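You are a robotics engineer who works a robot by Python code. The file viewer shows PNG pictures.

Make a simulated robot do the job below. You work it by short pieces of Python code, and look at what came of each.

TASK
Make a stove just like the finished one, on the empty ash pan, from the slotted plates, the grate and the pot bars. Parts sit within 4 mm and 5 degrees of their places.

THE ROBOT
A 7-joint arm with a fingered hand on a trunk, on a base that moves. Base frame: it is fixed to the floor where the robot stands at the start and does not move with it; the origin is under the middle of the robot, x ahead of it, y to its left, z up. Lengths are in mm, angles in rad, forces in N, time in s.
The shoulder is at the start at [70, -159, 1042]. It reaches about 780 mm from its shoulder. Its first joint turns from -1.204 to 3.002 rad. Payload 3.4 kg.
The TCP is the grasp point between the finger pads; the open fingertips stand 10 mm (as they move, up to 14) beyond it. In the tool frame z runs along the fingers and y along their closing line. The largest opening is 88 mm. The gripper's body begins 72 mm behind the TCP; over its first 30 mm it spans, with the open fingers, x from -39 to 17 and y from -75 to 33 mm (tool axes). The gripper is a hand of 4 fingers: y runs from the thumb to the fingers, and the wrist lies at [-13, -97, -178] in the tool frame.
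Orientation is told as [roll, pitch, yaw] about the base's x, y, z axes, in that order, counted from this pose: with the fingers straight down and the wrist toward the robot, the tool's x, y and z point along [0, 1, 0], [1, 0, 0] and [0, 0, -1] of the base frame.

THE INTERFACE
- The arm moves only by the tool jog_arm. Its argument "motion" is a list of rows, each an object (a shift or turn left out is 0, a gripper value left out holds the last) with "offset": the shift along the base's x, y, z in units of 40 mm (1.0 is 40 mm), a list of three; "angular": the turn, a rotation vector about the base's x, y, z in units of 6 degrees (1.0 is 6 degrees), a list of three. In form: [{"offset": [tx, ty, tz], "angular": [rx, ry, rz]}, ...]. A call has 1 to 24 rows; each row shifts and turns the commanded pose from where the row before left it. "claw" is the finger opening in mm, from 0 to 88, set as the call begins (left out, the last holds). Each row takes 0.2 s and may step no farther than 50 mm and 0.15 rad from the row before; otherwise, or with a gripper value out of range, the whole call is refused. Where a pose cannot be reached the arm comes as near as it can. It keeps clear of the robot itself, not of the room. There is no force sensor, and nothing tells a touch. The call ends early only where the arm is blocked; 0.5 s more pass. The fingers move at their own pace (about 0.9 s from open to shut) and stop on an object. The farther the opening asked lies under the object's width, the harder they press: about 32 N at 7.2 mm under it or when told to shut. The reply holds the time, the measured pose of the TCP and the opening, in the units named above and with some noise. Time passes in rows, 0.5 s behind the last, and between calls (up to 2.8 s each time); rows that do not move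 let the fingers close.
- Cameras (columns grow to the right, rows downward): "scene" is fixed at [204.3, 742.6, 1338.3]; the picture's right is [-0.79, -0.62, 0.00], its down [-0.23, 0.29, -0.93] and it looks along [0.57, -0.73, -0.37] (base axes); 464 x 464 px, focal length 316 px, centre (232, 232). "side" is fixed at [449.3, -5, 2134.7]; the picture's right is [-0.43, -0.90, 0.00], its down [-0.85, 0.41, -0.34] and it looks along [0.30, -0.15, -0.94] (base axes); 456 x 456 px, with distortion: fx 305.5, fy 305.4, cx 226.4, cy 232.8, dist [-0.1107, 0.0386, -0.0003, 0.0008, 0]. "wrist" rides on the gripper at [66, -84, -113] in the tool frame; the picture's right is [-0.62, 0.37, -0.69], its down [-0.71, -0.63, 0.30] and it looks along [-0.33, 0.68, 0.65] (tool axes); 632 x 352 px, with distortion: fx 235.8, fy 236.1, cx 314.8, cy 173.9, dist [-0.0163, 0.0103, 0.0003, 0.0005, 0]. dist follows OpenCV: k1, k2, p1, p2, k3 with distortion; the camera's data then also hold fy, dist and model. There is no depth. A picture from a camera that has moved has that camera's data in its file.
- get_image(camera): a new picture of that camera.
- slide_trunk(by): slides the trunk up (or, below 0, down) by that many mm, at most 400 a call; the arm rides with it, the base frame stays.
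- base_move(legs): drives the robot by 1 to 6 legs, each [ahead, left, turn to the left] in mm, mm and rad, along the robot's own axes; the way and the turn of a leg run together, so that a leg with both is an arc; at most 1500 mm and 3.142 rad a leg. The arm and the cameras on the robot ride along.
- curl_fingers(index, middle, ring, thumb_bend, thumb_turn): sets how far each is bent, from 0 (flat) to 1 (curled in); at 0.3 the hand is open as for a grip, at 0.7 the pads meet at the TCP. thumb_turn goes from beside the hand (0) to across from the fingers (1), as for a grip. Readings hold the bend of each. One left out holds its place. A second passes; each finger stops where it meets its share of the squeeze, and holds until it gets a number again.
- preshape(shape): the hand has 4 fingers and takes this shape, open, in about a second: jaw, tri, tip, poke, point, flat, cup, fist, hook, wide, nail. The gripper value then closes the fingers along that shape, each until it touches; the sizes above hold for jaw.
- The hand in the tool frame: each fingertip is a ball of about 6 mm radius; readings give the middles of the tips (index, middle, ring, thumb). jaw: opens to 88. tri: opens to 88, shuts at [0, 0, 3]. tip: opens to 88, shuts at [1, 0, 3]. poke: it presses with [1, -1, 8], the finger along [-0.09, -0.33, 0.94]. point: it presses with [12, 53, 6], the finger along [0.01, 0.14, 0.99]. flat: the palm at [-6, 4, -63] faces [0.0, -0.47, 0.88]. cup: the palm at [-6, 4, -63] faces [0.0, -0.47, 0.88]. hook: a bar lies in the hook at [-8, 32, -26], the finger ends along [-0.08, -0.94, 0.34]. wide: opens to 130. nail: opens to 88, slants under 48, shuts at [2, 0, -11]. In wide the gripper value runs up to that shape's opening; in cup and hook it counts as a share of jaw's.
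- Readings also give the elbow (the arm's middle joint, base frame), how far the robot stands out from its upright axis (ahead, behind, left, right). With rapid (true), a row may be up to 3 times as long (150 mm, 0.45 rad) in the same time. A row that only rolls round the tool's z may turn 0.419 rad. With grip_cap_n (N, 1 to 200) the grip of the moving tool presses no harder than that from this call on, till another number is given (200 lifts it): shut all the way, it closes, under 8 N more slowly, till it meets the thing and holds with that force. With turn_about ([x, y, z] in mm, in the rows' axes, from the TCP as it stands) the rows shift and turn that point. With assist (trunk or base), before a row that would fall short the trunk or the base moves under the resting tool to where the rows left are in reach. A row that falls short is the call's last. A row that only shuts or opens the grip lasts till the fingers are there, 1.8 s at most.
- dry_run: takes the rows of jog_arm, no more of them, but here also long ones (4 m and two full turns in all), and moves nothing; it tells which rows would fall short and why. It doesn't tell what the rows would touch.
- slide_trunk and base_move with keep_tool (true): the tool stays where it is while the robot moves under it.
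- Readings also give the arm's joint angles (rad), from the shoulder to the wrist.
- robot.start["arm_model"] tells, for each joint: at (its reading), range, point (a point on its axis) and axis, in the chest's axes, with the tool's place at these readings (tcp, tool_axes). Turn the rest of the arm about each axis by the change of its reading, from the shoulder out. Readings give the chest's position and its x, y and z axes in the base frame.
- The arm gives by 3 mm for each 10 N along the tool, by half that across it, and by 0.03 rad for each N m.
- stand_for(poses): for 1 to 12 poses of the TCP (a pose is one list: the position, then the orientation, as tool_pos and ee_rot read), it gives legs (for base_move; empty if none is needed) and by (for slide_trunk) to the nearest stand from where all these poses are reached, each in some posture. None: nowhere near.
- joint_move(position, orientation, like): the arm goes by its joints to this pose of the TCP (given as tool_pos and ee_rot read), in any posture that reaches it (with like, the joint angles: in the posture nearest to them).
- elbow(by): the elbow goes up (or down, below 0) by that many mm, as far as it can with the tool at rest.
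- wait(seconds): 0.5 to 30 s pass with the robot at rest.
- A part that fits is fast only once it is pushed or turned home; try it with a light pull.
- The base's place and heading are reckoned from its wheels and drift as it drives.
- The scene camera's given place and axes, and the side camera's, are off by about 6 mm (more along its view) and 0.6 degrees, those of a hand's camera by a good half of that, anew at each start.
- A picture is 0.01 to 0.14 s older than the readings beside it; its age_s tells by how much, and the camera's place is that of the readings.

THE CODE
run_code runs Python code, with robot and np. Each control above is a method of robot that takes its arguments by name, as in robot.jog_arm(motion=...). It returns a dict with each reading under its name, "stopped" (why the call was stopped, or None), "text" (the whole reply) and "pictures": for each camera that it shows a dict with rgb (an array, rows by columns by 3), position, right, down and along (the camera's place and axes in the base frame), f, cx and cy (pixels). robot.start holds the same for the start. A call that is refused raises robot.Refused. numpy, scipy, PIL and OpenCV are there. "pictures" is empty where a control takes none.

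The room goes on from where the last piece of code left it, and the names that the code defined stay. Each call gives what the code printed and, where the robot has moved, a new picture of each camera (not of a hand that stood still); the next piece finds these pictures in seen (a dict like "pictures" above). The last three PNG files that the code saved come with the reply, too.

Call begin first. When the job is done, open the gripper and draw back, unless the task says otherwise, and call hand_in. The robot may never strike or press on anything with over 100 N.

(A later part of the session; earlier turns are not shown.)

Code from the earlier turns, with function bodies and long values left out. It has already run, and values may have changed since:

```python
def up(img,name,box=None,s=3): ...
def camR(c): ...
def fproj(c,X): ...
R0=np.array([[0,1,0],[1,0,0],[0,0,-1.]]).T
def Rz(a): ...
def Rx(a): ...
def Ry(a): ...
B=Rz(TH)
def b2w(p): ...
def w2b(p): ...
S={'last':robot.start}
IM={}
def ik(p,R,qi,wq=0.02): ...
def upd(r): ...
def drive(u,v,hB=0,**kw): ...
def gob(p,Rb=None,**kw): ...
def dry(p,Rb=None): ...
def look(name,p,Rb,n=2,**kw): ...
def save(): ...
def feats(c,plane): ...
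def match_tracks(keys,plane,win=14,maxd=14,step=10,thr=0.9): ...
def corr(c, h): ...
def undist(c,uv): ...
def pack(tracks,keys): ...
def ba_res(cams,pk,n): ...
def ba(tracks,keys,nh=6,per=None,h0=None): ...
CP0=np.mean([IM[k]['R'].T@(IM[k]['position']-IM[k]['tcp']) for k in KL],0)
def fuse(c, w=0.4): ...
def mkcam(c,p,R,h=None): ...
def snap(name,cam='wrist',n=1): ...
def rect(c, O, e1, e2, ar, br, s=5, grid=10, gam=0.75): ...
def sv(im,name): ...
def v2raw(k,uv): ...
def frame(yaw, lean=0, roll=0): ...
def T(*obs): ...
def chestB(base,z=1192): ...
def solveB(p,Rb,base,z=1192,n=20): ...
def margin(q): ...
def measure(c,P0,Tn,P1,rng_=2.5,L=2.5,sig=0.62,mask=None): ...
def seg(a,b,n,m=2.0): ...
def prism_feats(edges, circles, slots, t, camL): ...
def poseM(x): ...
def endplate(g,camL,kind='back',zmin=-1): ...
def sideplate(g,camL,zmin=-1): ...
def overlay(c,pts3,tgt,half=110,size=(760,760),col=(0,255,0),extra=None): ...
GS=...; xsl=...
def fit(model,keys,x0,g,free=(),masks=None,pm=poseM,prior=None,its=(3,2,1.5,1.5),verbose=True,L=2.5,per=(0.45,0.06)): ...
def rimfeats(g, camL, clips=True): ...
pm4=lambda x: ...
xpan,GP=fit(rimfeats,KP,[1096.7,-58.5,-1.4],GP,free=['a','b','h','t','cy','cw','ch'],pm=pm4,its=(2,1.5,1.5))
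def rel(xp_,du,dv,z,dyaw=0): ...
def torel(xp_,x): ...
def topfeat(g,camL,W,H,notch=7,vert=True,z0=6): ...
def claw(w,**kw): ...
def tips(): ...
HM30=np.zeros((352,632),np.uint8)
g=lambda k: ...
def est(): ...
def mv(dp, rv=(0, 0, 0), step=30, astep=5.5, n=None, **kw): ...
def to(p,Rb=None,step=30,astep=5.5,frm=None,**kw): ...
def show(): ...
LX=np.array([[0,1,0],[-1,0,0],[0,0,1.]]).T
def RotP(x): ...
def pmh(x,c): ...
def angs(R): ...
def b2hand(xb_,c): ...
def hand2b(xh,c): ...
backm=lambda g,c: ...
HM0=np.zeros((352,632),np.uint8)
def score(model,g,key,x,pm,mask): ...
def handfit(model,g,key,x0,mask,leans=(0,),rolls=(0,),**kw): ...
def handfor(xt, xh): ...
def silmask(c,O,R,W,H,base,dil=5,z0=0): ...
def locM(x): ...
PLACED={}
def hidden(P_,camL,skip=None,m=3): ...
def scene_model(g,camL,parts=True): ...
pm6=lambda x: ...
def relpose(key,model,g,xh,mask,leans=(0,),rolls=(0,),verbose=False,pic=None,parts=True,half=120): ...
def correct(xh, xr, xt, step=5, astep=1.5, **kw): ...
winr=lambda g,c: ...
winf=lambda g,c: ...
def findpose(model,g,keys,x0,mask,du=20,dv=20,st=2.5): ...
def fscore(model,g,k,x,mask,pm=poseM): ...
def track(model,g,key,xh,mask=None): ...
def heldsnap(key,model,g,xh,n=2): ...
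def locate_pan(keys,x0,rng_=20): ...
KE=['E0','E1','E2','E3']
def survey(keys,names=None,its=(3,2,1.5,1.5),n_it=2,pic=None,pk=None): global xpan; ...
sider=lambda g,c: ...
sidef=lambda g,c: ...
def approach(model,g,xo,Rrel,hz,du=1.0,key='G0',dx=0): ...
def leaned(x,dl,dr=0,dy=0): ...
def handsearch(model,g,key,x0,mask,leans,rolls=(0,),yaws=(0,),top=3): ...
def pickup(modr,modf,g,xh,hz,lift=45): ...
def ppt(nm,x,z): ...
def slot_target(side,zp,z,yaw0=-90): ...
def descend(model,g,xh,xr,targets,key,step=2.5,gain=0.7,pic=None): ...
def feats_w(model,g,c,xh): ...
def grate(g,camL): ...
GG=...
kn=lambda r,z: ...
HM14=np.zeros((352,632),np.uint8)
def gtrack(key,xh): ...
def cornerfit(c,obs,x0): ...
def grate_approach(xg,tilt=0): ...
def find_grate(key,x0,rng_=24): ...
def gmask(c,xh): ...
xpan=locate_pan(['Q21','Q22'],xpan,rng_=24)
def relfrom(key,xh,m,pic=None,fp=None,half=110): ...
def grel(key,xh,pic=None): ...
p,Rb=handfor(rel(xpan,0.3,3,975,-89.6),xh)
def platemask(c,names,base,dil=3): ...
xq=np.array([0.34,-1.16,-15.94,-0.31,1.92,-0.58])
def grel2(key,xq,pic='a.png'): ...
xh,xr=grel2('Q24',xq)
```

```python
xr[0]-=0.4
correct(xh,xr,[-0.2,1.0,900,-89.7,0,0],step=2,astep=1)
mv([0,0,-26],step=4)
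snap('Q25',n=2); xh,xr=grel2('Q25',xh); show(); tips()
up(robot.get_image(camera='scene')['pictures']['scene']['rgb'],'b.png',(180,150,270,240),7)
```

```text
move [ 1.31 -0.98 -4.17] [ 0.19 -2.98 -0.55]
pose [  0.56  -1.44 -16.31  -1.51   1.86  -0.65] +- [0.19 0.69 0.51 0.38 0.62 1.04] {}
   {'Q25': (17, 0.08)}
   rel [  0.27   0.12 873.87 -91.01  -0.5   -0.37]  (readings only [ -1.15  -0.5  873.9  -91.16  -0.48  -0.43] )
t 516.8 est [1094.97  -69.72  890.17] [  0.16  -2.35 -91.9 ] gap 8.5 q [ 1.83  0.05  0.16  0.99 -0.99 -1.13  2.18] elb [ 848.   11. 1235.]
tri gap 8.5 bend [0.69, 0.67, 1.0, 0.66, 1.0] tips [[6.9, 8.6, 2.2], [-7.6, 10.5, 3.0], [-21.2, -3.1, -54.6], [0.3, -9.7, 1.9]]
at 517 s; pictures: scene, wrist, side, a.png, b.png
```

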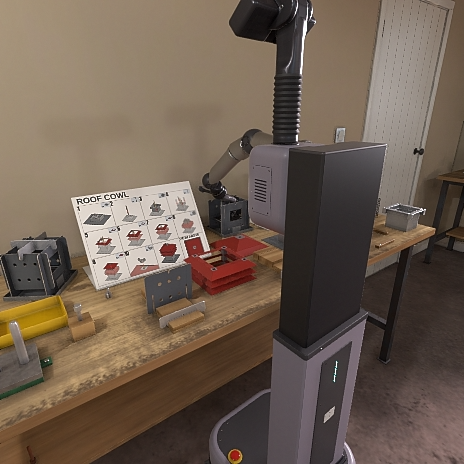

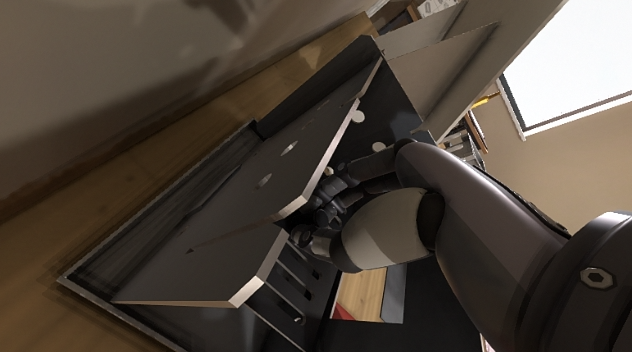

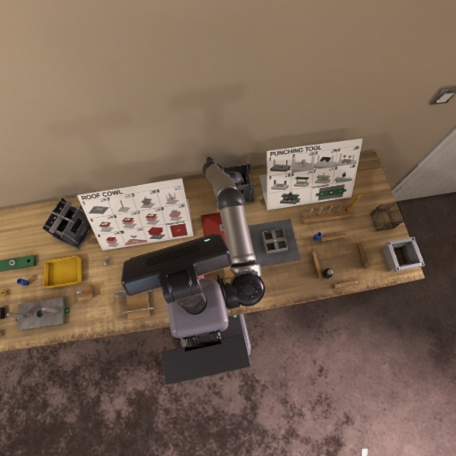

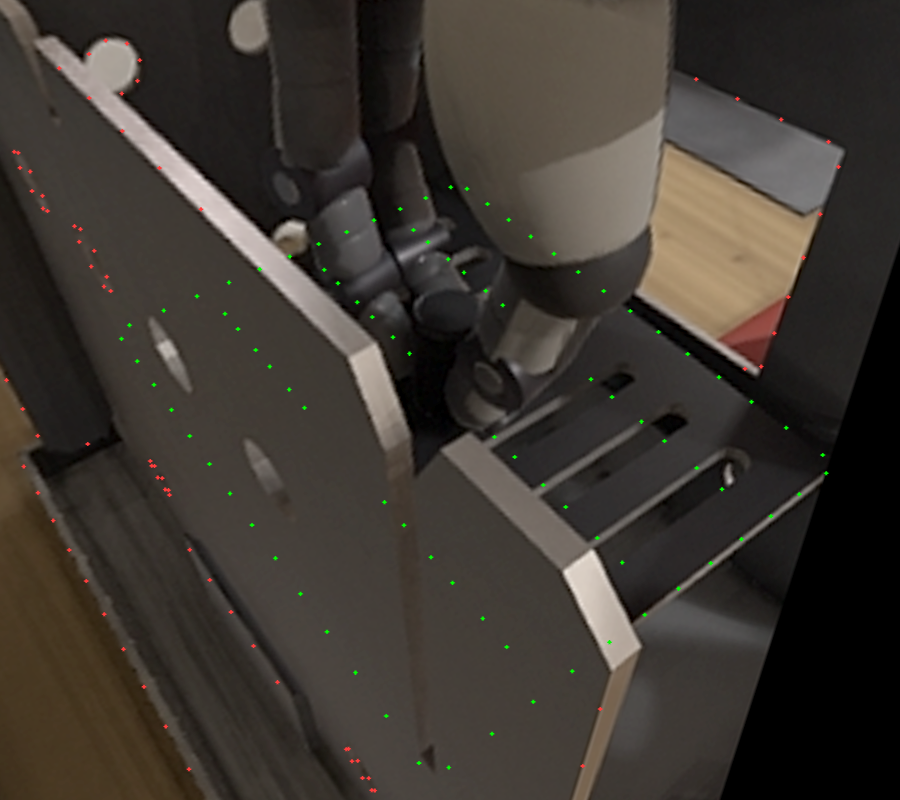

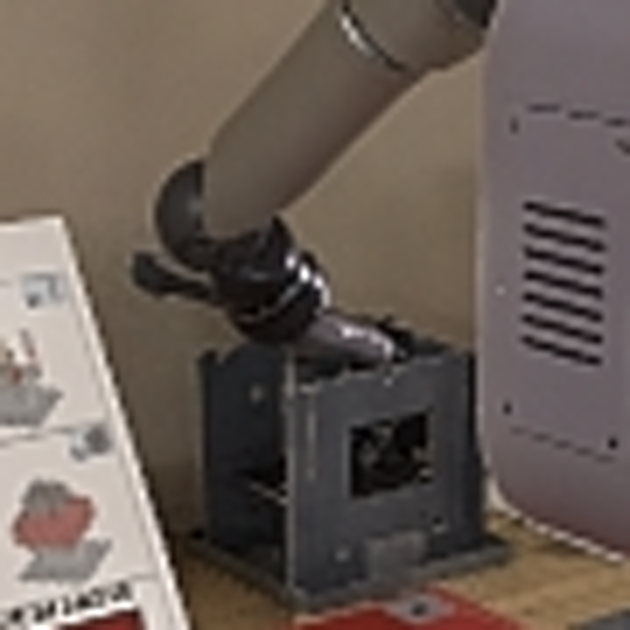

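```python
mv([0,0.3,-9],[0,0,0.8],step=2)
snap('Q26',n=2); xh,xr=grel2('Q26',xh,None)
mv([0,0,861.0-xr[2]],step=1.2)
snap('Q27',n=2); xh,xr=grel2('Q27',xh); show(); tips()
```

```text
pose [  0.55  -1.37 -16.31  -1.67   2.01  -0.58] +- [0.25 0.68 0.57 0.38 0.78 1.09] {}
   {'Q26': (14, 0.17)}
   rel [  0.45   1.15 864.68 -90.67  -0.24  -0.31]  (readings only [  0.2    0.56 864.52 -90.67  -0.27  -0.39] )
pose [  0.81  -0.99 -16.29  -1.18   2.13  -0.45] +- [0.3  0.71 0.6  0.39 0.99 1.12] {}
   {'Q27': (9, 0.04)}
   rel [  0.65   0.97 862.46 -90.2   -0.13  -0.15]  (readings only [ -0.37   1.06 861.7  -90.33  -0.19  -0.22] )
t 519.0 est [1095.35  -67.92  877.95] [  0.19  -2.32 -91.4 ] gap 7.7 q [ 1.8   0.05  0.16  0.97 -0.99 -1.12  2.18] elb [ 849.   10. 1226.]
tri gap 7.7 bend [0.68, 0.67, 1.0, 0.67, 1.0] tips [[6.9, 9.6, 3.3], [-7.6, 10.5, 3.0], [-21.2, -3.1, -54.6], [0.1, -9.8, 3.2]]
at 519 s; pictures: scene, wrist, side, a.png
```

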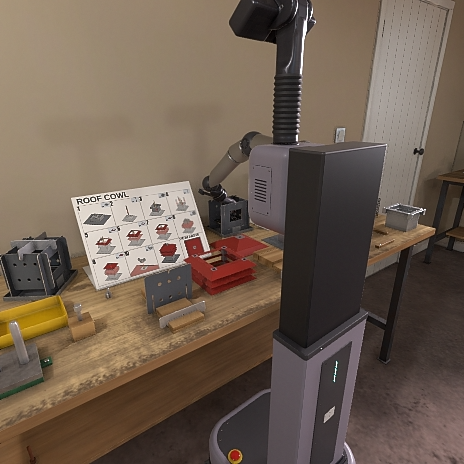

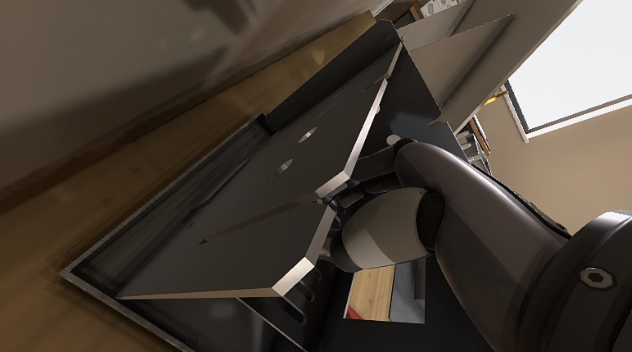

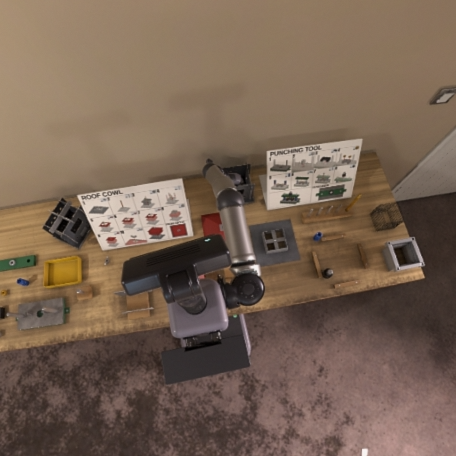

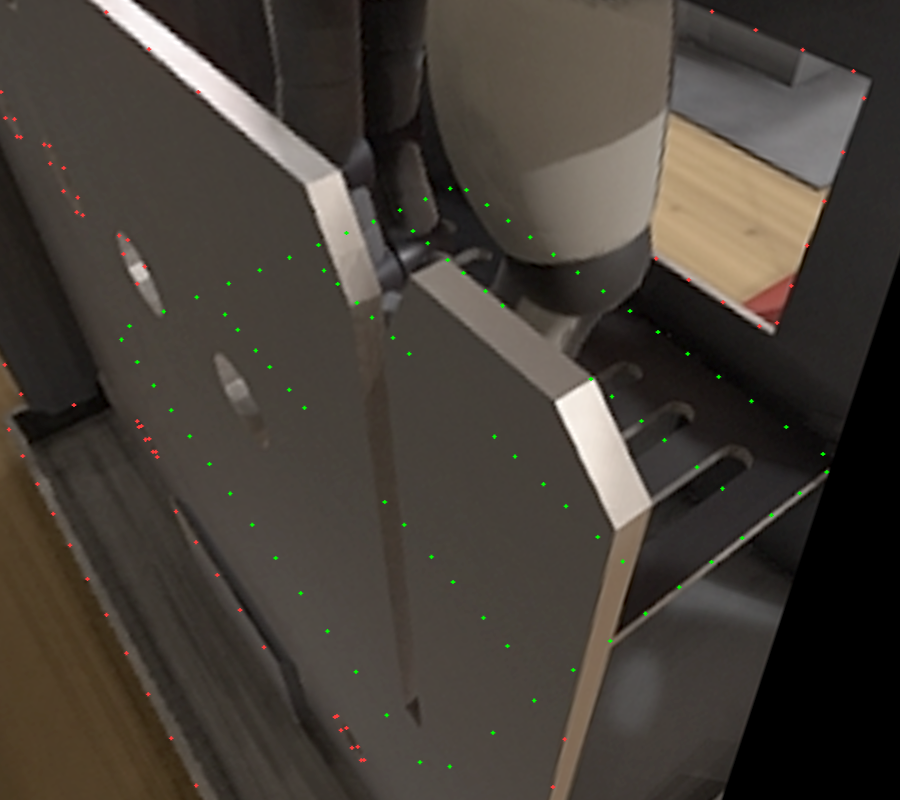

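```python
mv([0,-0.5,-1],n=1)
claw(26); tips()
mv([0,0,15],step=4); mv([0,0,110],step=12); show(); snap('E0',n=2)
look('E1',[1050,-50,1020],Rz(-70)@Rx(5)@R0)
look('E2',[1075,-60,1035],Rz(-30)@R0)
look('E3',[1100,-90,1040],Rz(20)@R0)
survey(KE,n_it=2); save()
def gr_vis(g,cl,xr_):
    a,t,b=grate(g,cl);O,R=locM(xr_);k=~hidden(a@R.T+O,R@cl+O,m=1.5);return a[k],t[k],b[k]
xgr=np.array([0.3,0.5,861.5,-90.2,0,0])
x,_=fit(lambda g,c:gr_vis(g,c,xgr),[k+'c' for k in KE],rel(xpan,*xgr[:4]),GG,masks=HM30,per=None,prior=[3,3,3,3,2,2]); xgr=torel(xpan,x); print('grate',xgr)
sv(np.hstack([overlay(IM[k],S['feat'][k][0],b2w([xpan[0],xpan[1],885]),110,size=(700,700)) for k in ['E1c','E3c']]),'a.png')
```

```text
tri gap 25.3 bend [0.59, 0.58, 0.96, 0.59, 1.0] tips [[6.6, 19.2, 3.7], [-7.4, 18.7, 2.9], [-21.7, -5.7, -47.1], [0.8, -20.5, 2.7]]
t 524.5 est [1096.02  -68.24 1002.1 ] [  0.2   -2.35 -91.27] gap 25.7 q [ 2.1   0.08  0.18  1.12 -0.95 -1.24  2.08] elb [ 822.    3. 1313.]
t 527.3 tcp [ 999.4 -327.1 1021.1] bench [1050.29  -51.79 1021.1 ] rpyB [  5.21   0.23 -70.07] gap 25.7 
 q [ 2.44  0.14  0.15  1.71 -1.2  -0.84  2.15] elbowB [ 772.32  -18.36 1390.5 ] base [526.9, 38.0, -0.268] chest z 1194.1
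t 529.9 tcp [1020.3 -341.1 1034. ] bench [1074.15  -59.78 1034.  ] rpyB [  0.29  -0.17 -29.68] gap 25.7 
 q [ 2.49  0.35  0.16  1.73 -1.45 -0.56  1.54] elbowB [ 753.17  -75.33 1387.8 ] base [526.9, 38.0, -0.268] chest z 1194.0
t 533.0 tcp [1037.1 -377.2 1040.7] bench [1099.88  -90.17 1040.7 ] rpyB [ 0.17  0.34 19.88] gap 25.7 
 q [ 2.23  0.88  0.63  1.43 -1.03 -0.63 -0.1 ] elbowB [ 733.89 -188.63 1292.  ] base [526.9, 38.0, -0.268] chest z 1194.3
pose [1094.61  -70.25   -2.31] +- [0.24 0.25 0.03] {}
   {'E0': (128, 0.13), 'E1': (162, 0.11), 'E2': (140, 0.14), 'E3': (147, 0.1)}
back [ 50.46  -0.22 822.35   0.29   0.36   0.12]
front [-50.45   0.94 821.75   0.63  -0.04   0.01]
sideR [  0.39 -62.04 845.56 -90.84   0.07   0.04]
pan [1094.34  -70.16   -2.3 ]
pose [1095.15  -69.83  862.54  -92.01    0.18    1.12] +- [0.1  0.07 0.19 0.09 0.17 0.34] {}
   {'E0c': (34, 0.12), 'E1c': (55, 0.18), 'E2c': (37, 0.21), 'E3c': (30, 0.12)}
grate [  0.79   0.36 862.54 -89.71   0.18   1.12]
at 533 s; pictures: scene, wrist, side, a.png
```

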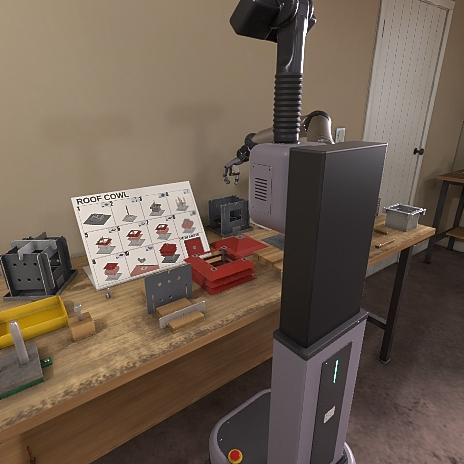

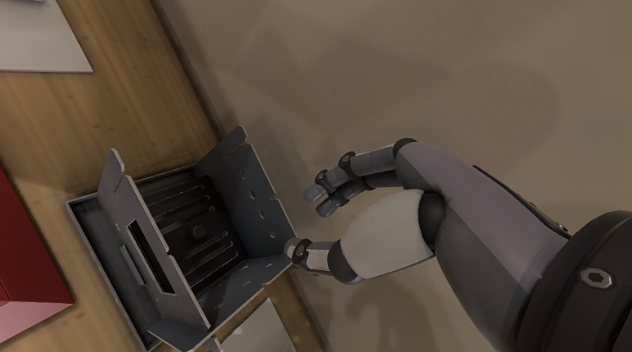

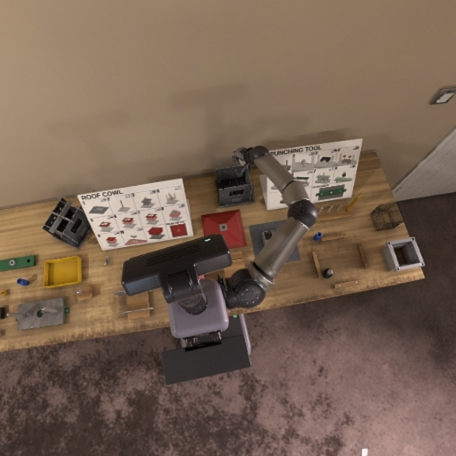

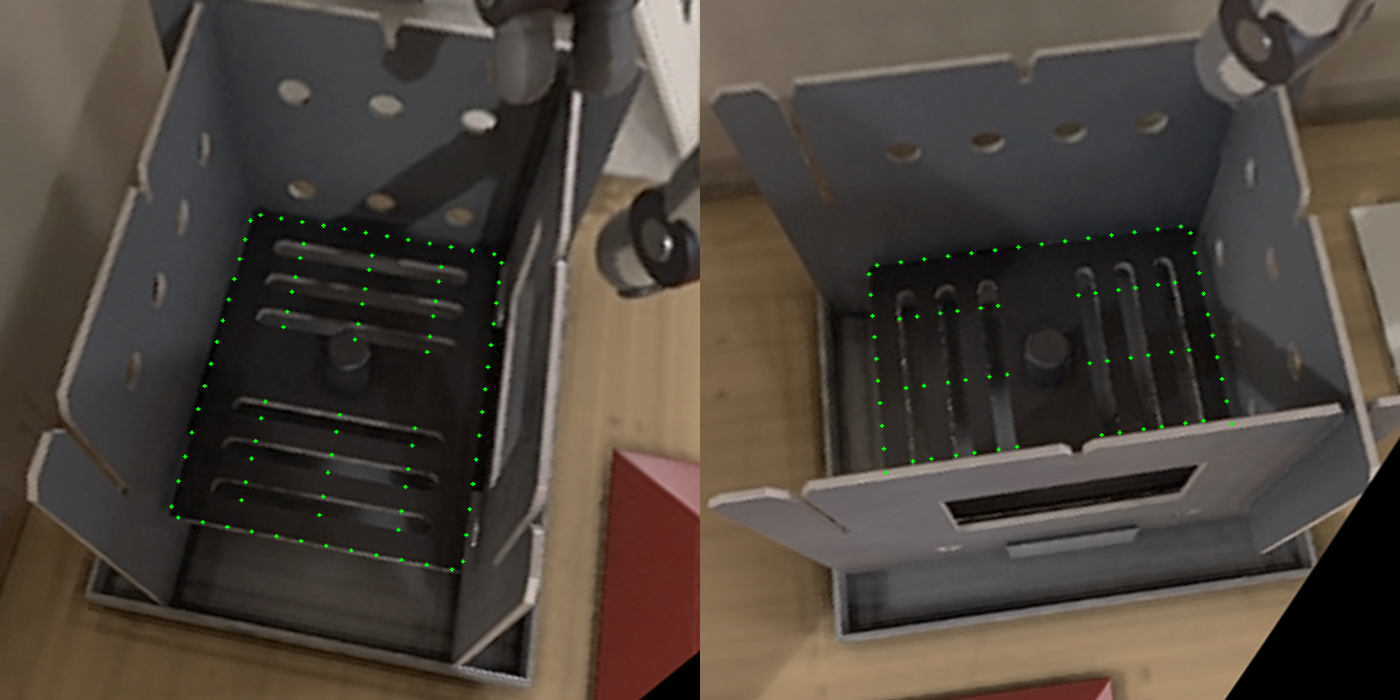

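```python
save()
to([1060,-60,1110],Rz(10)@R0); to([1010,-40,1130],R0,step=25); claw(34,grip_cap_n=200)
r=drive(200,175); r=drive(200,620); show()
look('S0',[665,420,1060],Rz(15)@R0)
look('S1',[690,445,990],Rz(-2)@Rx(-15)@Ry(-5)@R0)
x=findpose(sider,GS,['S0','S1'],xsl,HM30,du=24,dv=24)
xs2,_=fit(sider,['S0','S1'],x,GS,masks=HM30,its=(4,2.5,1.5,1.5))
sv(np.hstack([overlay(S['cam'][k],S['feat'][k][0],b2w([695,445,890]),size=(500,500)) for k in ['S0','S1']]),'a.png')
```

```text
t 542.2 est [ 710.18  393.47 1129.47] [ 0.08  0.07 -0.1 ] gap 31.9 q [ 2.84  0.8   0.33  1.95 -1.35 -0.74  0.78] elb [ 353.  262. 1381.]
t 544.7 tcp [ 752.   228.7 1058.7] bench [ 665.    419.03 1058.7 ] rpyB [ 0.06 -0.06 15.07] gap 31.9 
 q [ 2.85  0.91  0.21  2.18 -1.56 -0.56  0.73] elbowB [ 350.14  237.51 1355.  ] base [354.1, 539.4, -0.269] chest z 1193.8
t 546.8 tcp [783.7 247.  989.3] bench [690.75 445.04 989.3 ] rpyB [-15.07  -4.64  -0.97] gap 32.0 
 q [ 2.42  0.58  0.44  2.2  -2.22 -0.91  1.71] elbowB [ 450.22  310.51 1358.2 ] base [354.1, 539.4, -0.269] chest z 1193.8
[[120.2, 8.5, -9.0], [112.5, 11.0, -11.5], [109.6, 8.5, -11.5]]
pose [704.75 440.5  826.61  -2.74  -2.27  -0.  ] +- [0.41 0.41 0.44 0.09 0.1  0.1 ] {}
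   {'S0': (59, 0.07), 'S1': (67, 0.08)}
at 547 s; pictures: scene, wrist, side, a.png
```

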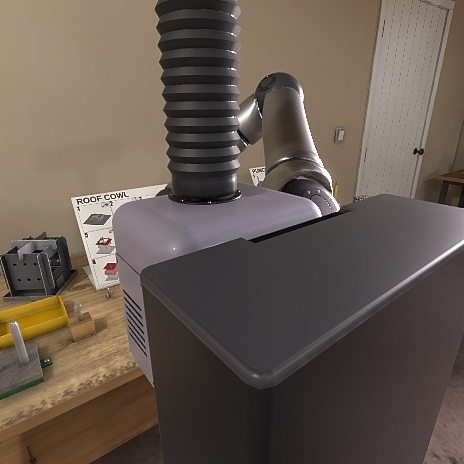

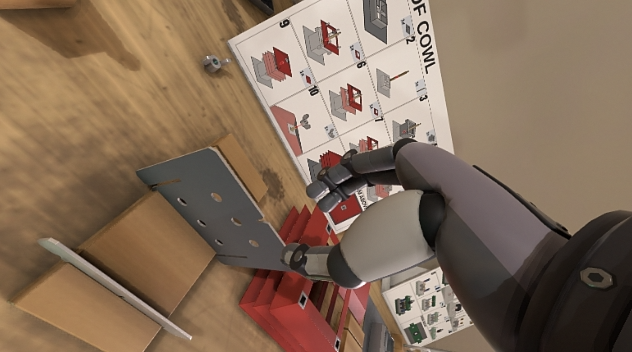

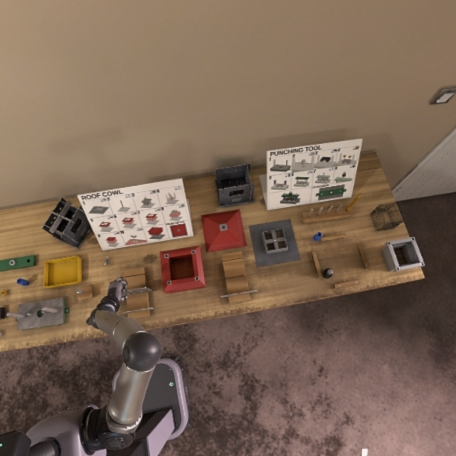

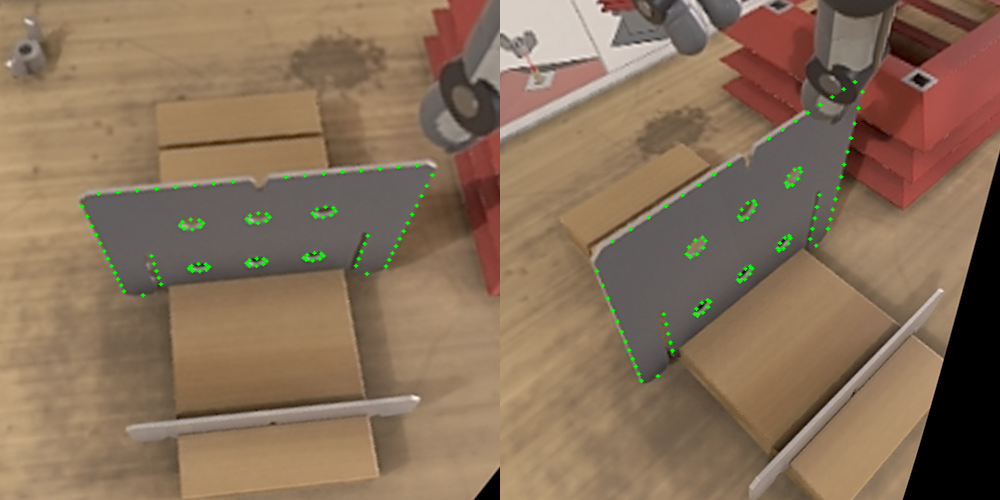

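```python
xh,pin=approach(sider,GS,xs2,Rx(-15)@Ry(-5),97.5,du=1.0,key='S2')
s_=score(sider,GS,'S2',xh,pmh,HM30); print(s_)
assert s_>35 and abs(pin[0])<3 and abs(pin[1])<3
mv([np.clip(pin[0]+.5,-1,1),pin[1],0])
xh=pickup(sider,sidef,GS,xh,97.5)
```

```text
t 549.1 est [702.62 441.14 925.27] [-14.94  -4.54  -1.42] gap 32.0 q [ 2.19  0.55  0.44  2.09 -2.41 -0.92  1.84] elb [ 484.  322. 1317.]
pose [ -5.31  23.65 -94.87  -0.74   2.52  14.81] +- [0.12 0.12 0.27 0.1  0.11 0.08] {}
   {'S2': (58, 0.07)}
pinch point in hand [-1.49 -1.32 -0.7 ] bench [705.03 439.48 827.39  -2.79  -2.3   -0.03]
51.059550275656534
tri gap 4.0 bend [0.71, 0.71, 1.0, 0.69, 1.0] tips [[7.6, 6.3, 1.5], [-8.2, 5.9, 2.7], [-21.2, -3.9, -55.4], [1.0, -2.4, 0.1]]
G1 hand [ -6.94  24.77 -96.64  -8.16   6.28  14.18] score 27.3
G2 hand [ -6.42  26.61 -96.43  -8.26   6.    15.27] score 27.8
[703.04 441.6  835.92 -10.87  -0.89   1.31] [-0.37 -0.21 -2.89]
hand [-14.11  26.88 -92.72  -5.81  11.55  14.55] 76.98840911992896 bench [694.36 442.83 883.54  -9.97   5.24   0.27] pinch [ 2.21  0.6  -0.26]
tri gap 4.0 bend [0.7, 0.71, 1.0, 0.69, 1.0] tips [[7.6, 6.3, 1.5], [-7.6, 5.7, 2.2], [-21.2, -3.9, -55.4], [0.5, -1.9, 0.4]]
at 555 s; pictures: scene, wrist, side, a.png
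```

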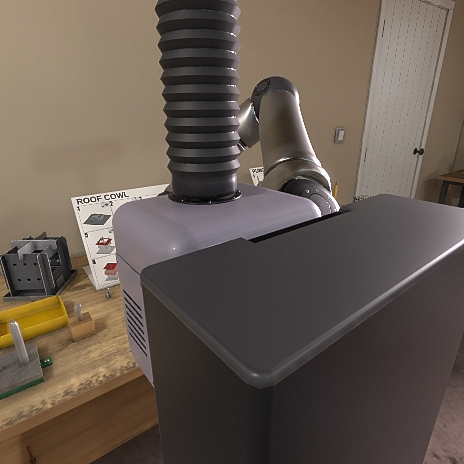

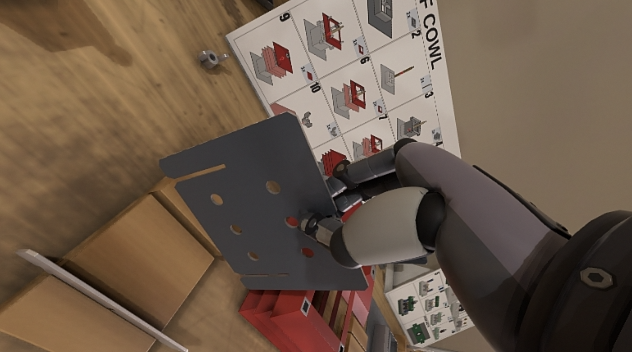

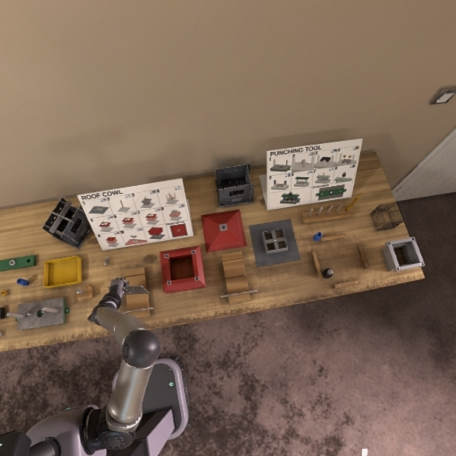

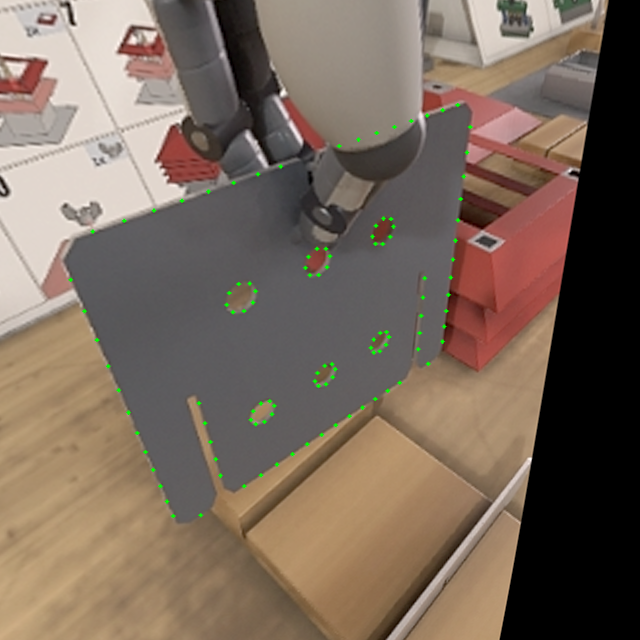

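```python
p,Rb=handfor([720,440,1020,-5,0,0],xh); to(p,Rb,step=15,astep=1.5); xh=heldsnap('S3',sidef,GS,xh)
p,Rb=handfor([740,430,1020,88,0,0],xh); print(dry(p,Rb).split('\n')[0]); to(p,Rb,step=15,astep=4); show()
xh=heldsnap('S3',sidef,GS,xh)
r=drive(200,175); xh=heldsnap('S3',sidef,GS,xh); show()
```

```text
S3 hand [-17.34  27.32 -91.92 -10.22  14.87  13.45] score 69.1
every row is in reach
t 563.9 est [ 743.05  426.74 1118.23] [-16.41 -12.58 101.58] gap 3.9 q [ 2.06  0.94  1.06  1.28 -0.39 -1.28 -1.73] elb [ 438.  242. 1268.]
S3 hand [-18.81  27.26 -91.63  -9.77  15.63  13.7 ] score 68.1
S3 hand [-19.06  27.47 -91.38  -9.33  15.58  13.89] score 66.5
t 567.0 est [ 743.86   -3.02 1118.01] [-16.38 -12.49 101.43] gap 3.6 q [ 2.06  0.94  1.05  1.28 -0.39 -1.29 -1.73] elb [ 445. -186. 1268.]
at 567 s; pictures: scene, wrist, side
```

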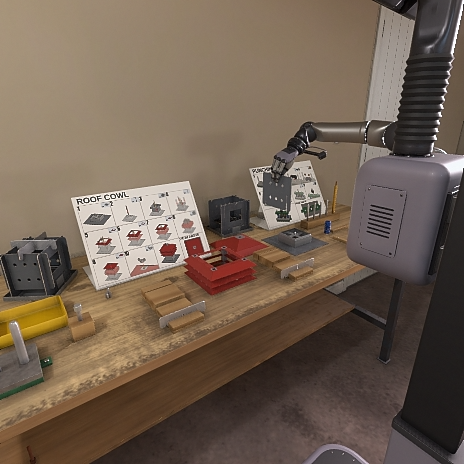

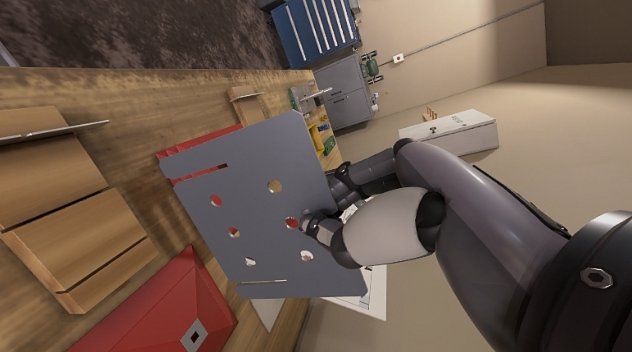

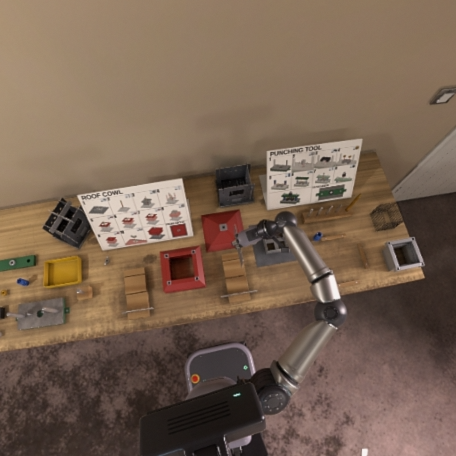

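```python
def segdist(a,b,c,d):
    s=np.linspace(0,1,60)[:,None];P_=a+s*(b-a);Q_=c+s*(d-c);return np.linalg.norm(P_[:,None]-Q_[None],axis=2).min()
def clear_report(p,Rb,base,qi=None):
    c,A=chestB(base);q,e,a,pts=ik(A.T@(np.array(p)-c),A.T@Rb,np.array(S['last']['joint angles']) if qi is None else qi);pts=pts@A.T+c
    dv=xpan[1]+58.2
    b2=(np.array([968,-192+dv,820.]),np.array([1120,-192+dv,1085.]));b1=(np.array([921,168+dv,820.]),np.array([1066,168+dv,1085.]))
    cam=np.array(p)+Rb@CP0
    print('q',q,'err',round(e,1),'elbow',pts[3].round(),'wrist',pts[5].round(),'cam',cam.round(),'forearm-b2/b1',round(segdist(pts[3],pts[5],*b2)),round(segdist(pts[3],pts[5],*b1)),'hand-b2/b1',round(segdist(pts[5],np.array(p),*b2)),round(segdist(pts[5],np.array(p),*b1)))
for z in [1020,975,900,846]:
    clear_report(*handfor(rel(xpan,0,62,z,89),xh),(480,175,0))
```

```text
q [ 1.85  0.59  1.13  0.63 -0.3  -1.5  -1.85] err 0.0 elbow [ 790. -117. 1249.] wrist [1082. -148. 1266.] cam [1020. -126. 1186.] forearm-b2/b1 193 349 hand-b2/b1 167 172
q [ 1.78  0.63  1.12  0.69 -0.3  -1.42 -1.9 ] err 0.0 elbow [ 789. -125. 1231.] wrist [1082. -148. 1221.] cam [1020. -126. 1141.] forearm-b2/b1 152 331 hand-b2/b1 138 170
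q [ 1.63  0.62  1.13  0.67 -0.28 -1.34 -2.02] err 0.0 elbow [ 793. -123. 1196.] wrist [1082. -148. 1146.] cam [1020. -126. 1066.] forearm-b2/b1 91 309 hand-b2/b1 91 180
q [ 1.5   0.56  1.15  0.55 -0.26 -1.34 -2.11] err 0.0 elbow [ 800. -108. 1164.] wrist [1082. -148. 1092.] cam [1020. -126. 1012.] forearm-b2/b1 67 299 hand-b2/b1 67 192
at 567 s; pictures: none, as the robot has not moved
```

```python
r=drive(505,175); show()
xh=heldsnap('S4',sidef,GS,xh)
p,Rb=handfor(rel(xpan,0,70,1005,89),xh); to(p,Rb,step=12,astep=2); show()
xh=heldsnap('S5',sidef,GS,xh)
xpan=locate_pan(['S4','S5'],xpan)
sv(np.hstack([overlay(S['cam'][k],S['feat'][k][0],b2w([1095,-60,920]),140,size=(700,700)) for k in ['S4','S5']]),'a.png')
```

```text
t 569.4 est [1047.    -12.76 1118.15] [-16.33 -12.37 101.59] gap 3.8 q [ 2.06  0.94  1.05  1.28 -0.39 -1.29 -1.73] elb [ 743. -195. 1268.]
S4 hand [-18.69  26.32 -91.94  -9.81  15.35  13.27] score 78.0
t 571.0 est [1095.62   -1.16 1103.31] [-16.26 -12.4  100.14] gap 3.8 q [ 1.93  0.74  1.08  0.97 -0.33 -1.33 -1.8 ] elb [ 788. -155. 1257.]
S5 hand [-18.42  26.41 -92.01  -9.79  15.19  13.37] score 84.4
[[135.1, 0.0, -6.0], [131.8, 0.0, -4.0], [128.5, 2.0, -2.0]]
pose [1093.76  -74.34   -2.82] +- [0.36 0.41 0.07] {}
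   {'S4': (77, 0.11), 'S5': (65, 0.11)}
at 571 s; pictures: scene, wrist, side, a.png
```

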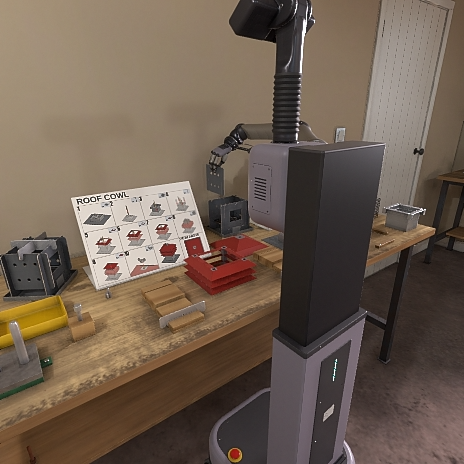

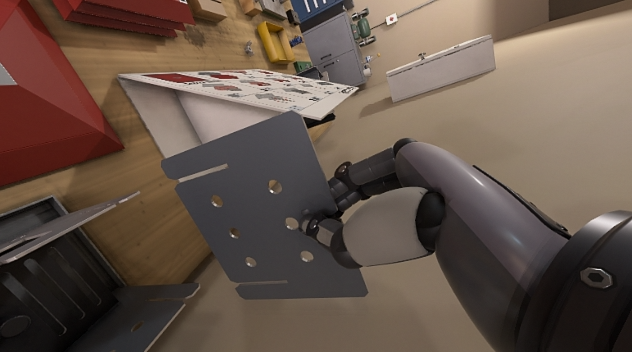

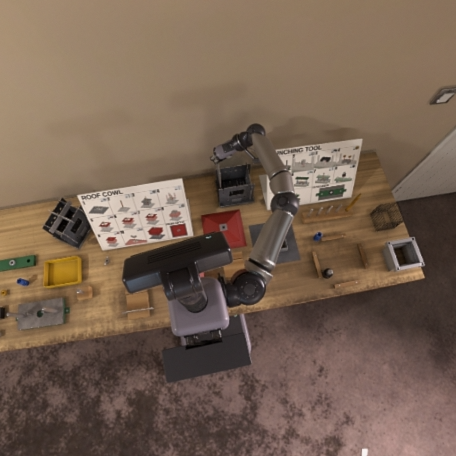

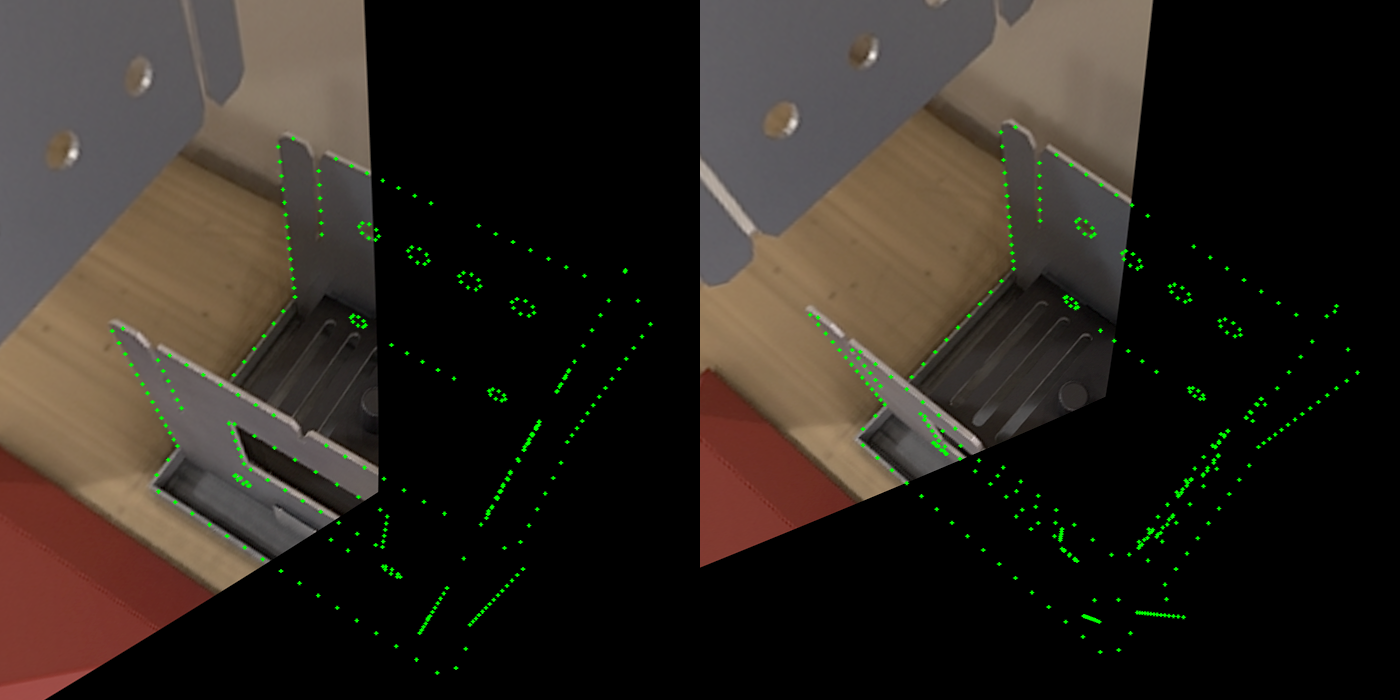

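```python
def prel(key,model,g,xh,occl,pic=None,half=105):
    c=snap(key,n=2); m=platemask(c,occl,HM0) if occl else HM0
    x=fit(model,[key],xh,g,masks=m,pm=pmh,per=None,its=(3,2,1.5,1.5),prior=[3,2,.7,2,2,1.5],verbose=False)[0]
    s_=score(model,g,key,x,pmh,m); print(key,'hand',x,round(s_,1)); S['sc']=s_
    return x,relfrom(key,x,silmask(c,*pmh(x,c),g['W'],g['H'],HM0),pic,feats_w(model,g,c,x),half)
xt,a,b=slot_target(1,140,972,90);print(xt,a,b, slot_target(1,82,972,90))
p,Rb=handfor(np.r_[rel(xpan,*xt[:4])],xh); to(p+[0,0,12],Rb,step=8); 
xh,xr=prel('S6',sidef,GS,xh,[]); correct(xh,xr,xt)
xh,xr=prel('S7',sidef,GS,xh,[],'a.png'); show()
```

```text
[ -0.1   62.21 972.    89.21   0.     0.  ] [-51.23  62.91 961.76] [ 51.03  61.5  962.48] (array([ -0.26,  62.27, 972.  ,  89.26,   0.  ,   0.  ]), array([-51.19,  62.92, 903.76]), array([ 50.66,  61.61, 904.48]))
S6 hand [-18.76  26.24 -91.97  -9.77  15.35  13.24] 83.2
   rel [  1.09  61.45 983.95  89.11   0.02  -0.15]  (readings only [  1.57  62.   983.81  89.08  -0.07  -0.19] )
  move [ -0.89   0.77 -11.95] [0.03 0.15 0.09]
S7 hand [-18.67  26.43 -91.99  -9.66  15.28  13.38] 84.8
   rel [ -1.01  61.75 972.13  89.23   0.36   0.26]  (readings only [ -1.47  62.88 971.74  89.22   0.25   0.27] )
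t 573.4 est [1096.1   -13.29 1069.23] [-15.79 -12.17  99.54] gap 3.7 q [ 1.87  0.76  1.06  0.97 -0.32 -1.31 -1.86] elb [ 789. -159. 1248.]
at 573 s; pictures: scene, wrist, side, a.png
```

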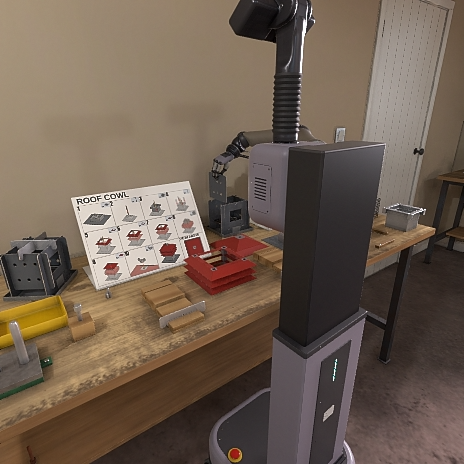

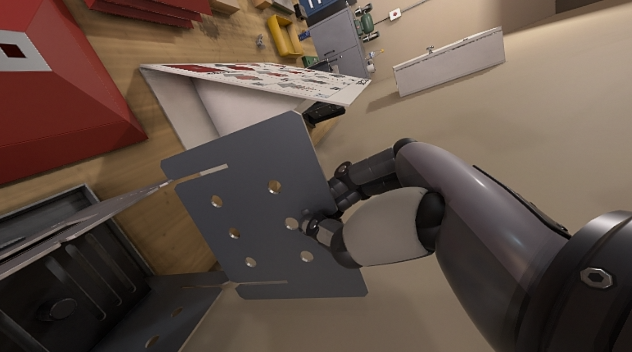

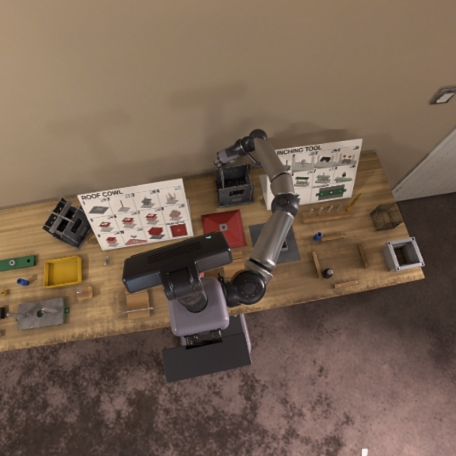

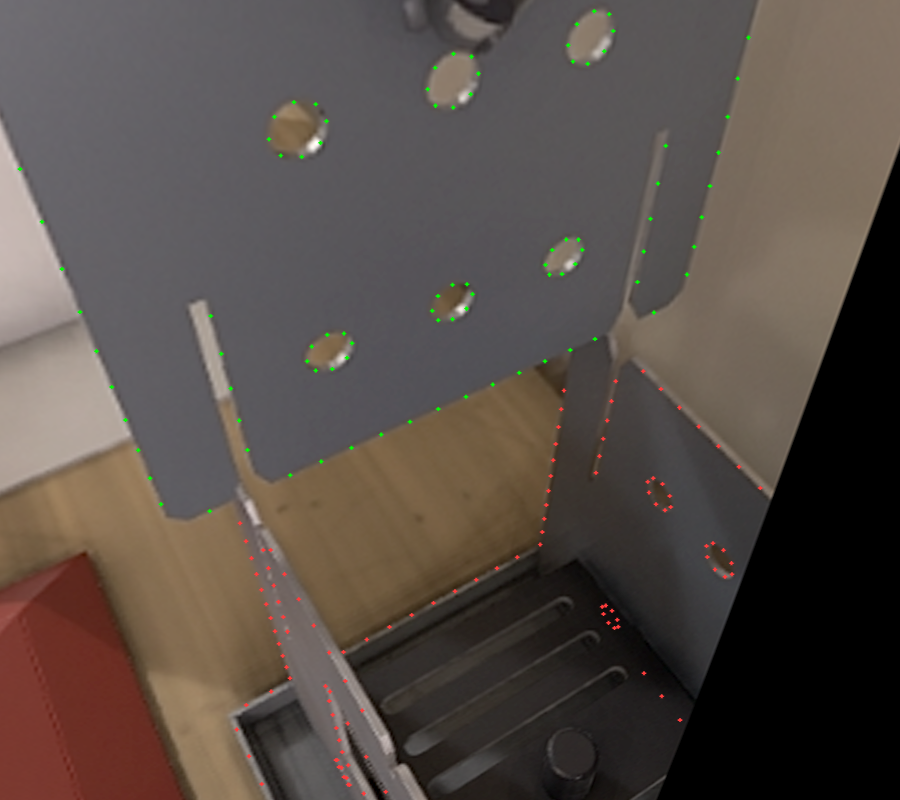

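```python
def descend2(model,g,xh,xr,targets,key,occl,step=2.5,gain=0.7,pic=None,minsc=20):
    for xt in targets:
        xt=np.array(xt,float); xg_=xr+gain*(xt-xr); xg_[2]=xt[2]
        correct(xh,xr,xg_,step=step); xh0=xh
        xh,xr=prel(key,model,g,xh,occl,pic)
        if abs(xr[2]-xt[2])>3 or abs(xh[2]-xh0[2])>1.2 or S['short'] or S['sc']<minsc or np.abs(xr[3:]-xt[3:]).max()>2.5: print('CHECK'); break
    return xh,xr
tgs=[[-0.15,62.2,z,89.25,0,0] for z in (952,930,909,896)]
xh,xr=descend2(sidef,GS,xh,xr,tgs,'S8',['front'],pic='a.png')
```

```text
move [  0.29  -0.13 -20.13] [ 0.24 -0.19  0.02]
S8 hand [-16.06  23.56 -93.89  -7.08  12.21  12.21] 84.3
   rel [  1.85  65.26 952.01  92.33  -2.5   -1.8 ]  (readings only [  1.01  66.89 951.68  92.3   -2.65  -1.76] )
CHECK
at 576 s; pictures: scene, wrist, side, a.png
```

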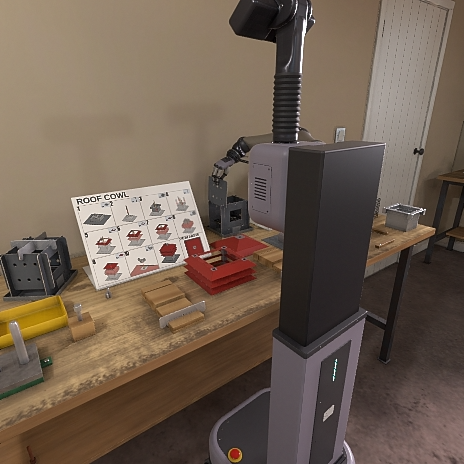

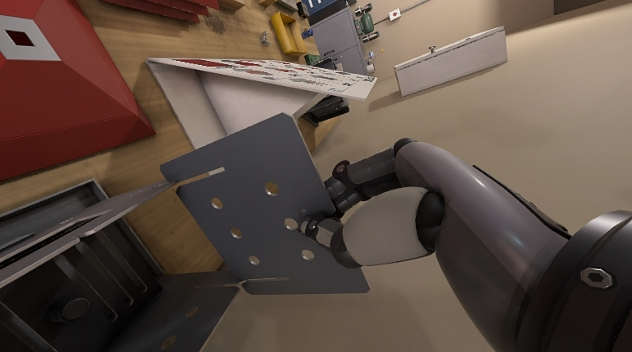

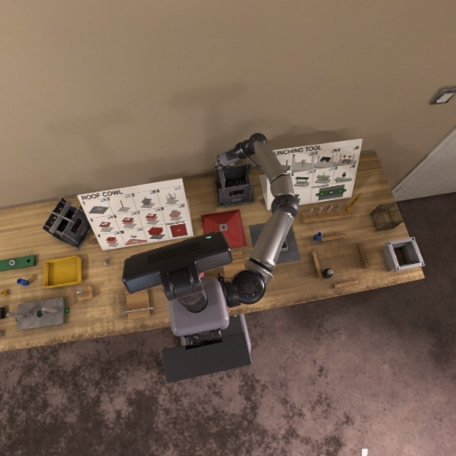

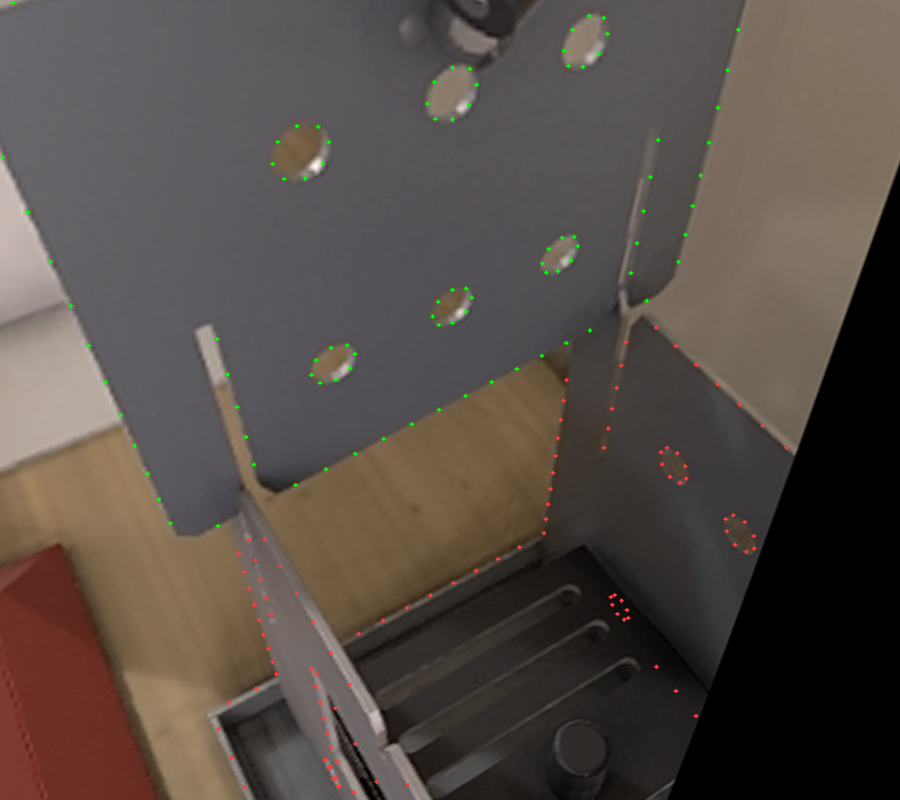

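```python
mv([0,0,16],step=3); tips()
xh,xr=prel('S9',sidef,GS,xh,[],'a.png'); show()
upd(robot.wait(seconds=2)); xh,xr=prel('S9',sidef,GS,xh,[]); tips()
```

```text
tri gap 2.7 bend [0.7, 0.71, 1.0, 0.69, 1.0] tips [[7.1, 6.0, 0.8], [-8.3, 4.3, 1.1], [-21.2, -3.9, -55.4], [-0.2, -3.0, -0.3]]
S9 hand [-16.13  22.67 -94.15  -7.1   12.21  11.68] 77.9
   rel [  2.64  65.25 967.82  92.34  -2.52  -2.3 ]  (readings only [  2.85  65.77 967.12  92.3   -2.59  -2.29] )
t 577.3 est [1096.5   -14.72 1065.06] [-16.07 -12.56  99.55] gap 2.7 q [ 1.86  0.76  1.06  0.97 -0.31 -1.3  -1.87] elb [ 787. -159. 1245.]
S9 hand [-16.06  23.08 -94.12  -7.03  12.17  11.86] 80.1
   rel [  2.19  65.38 967.98  92.43  -2.55  -2.13]  (readings only [  2.48  65.81 967.19  92.38  -2.62  -2.12] )
tri gap 2.7 bend [0.71, 0.71, 1.0, 0.69, 1.0] tips [[7.1, 6.0, 0.8], [-8.3, 4.3, 1.1], [-21.2, -3.9, -55.4], [-0.2, -3.0, -0.3]]
at 579 s; pictures: scene, wrist, side, a.png
```

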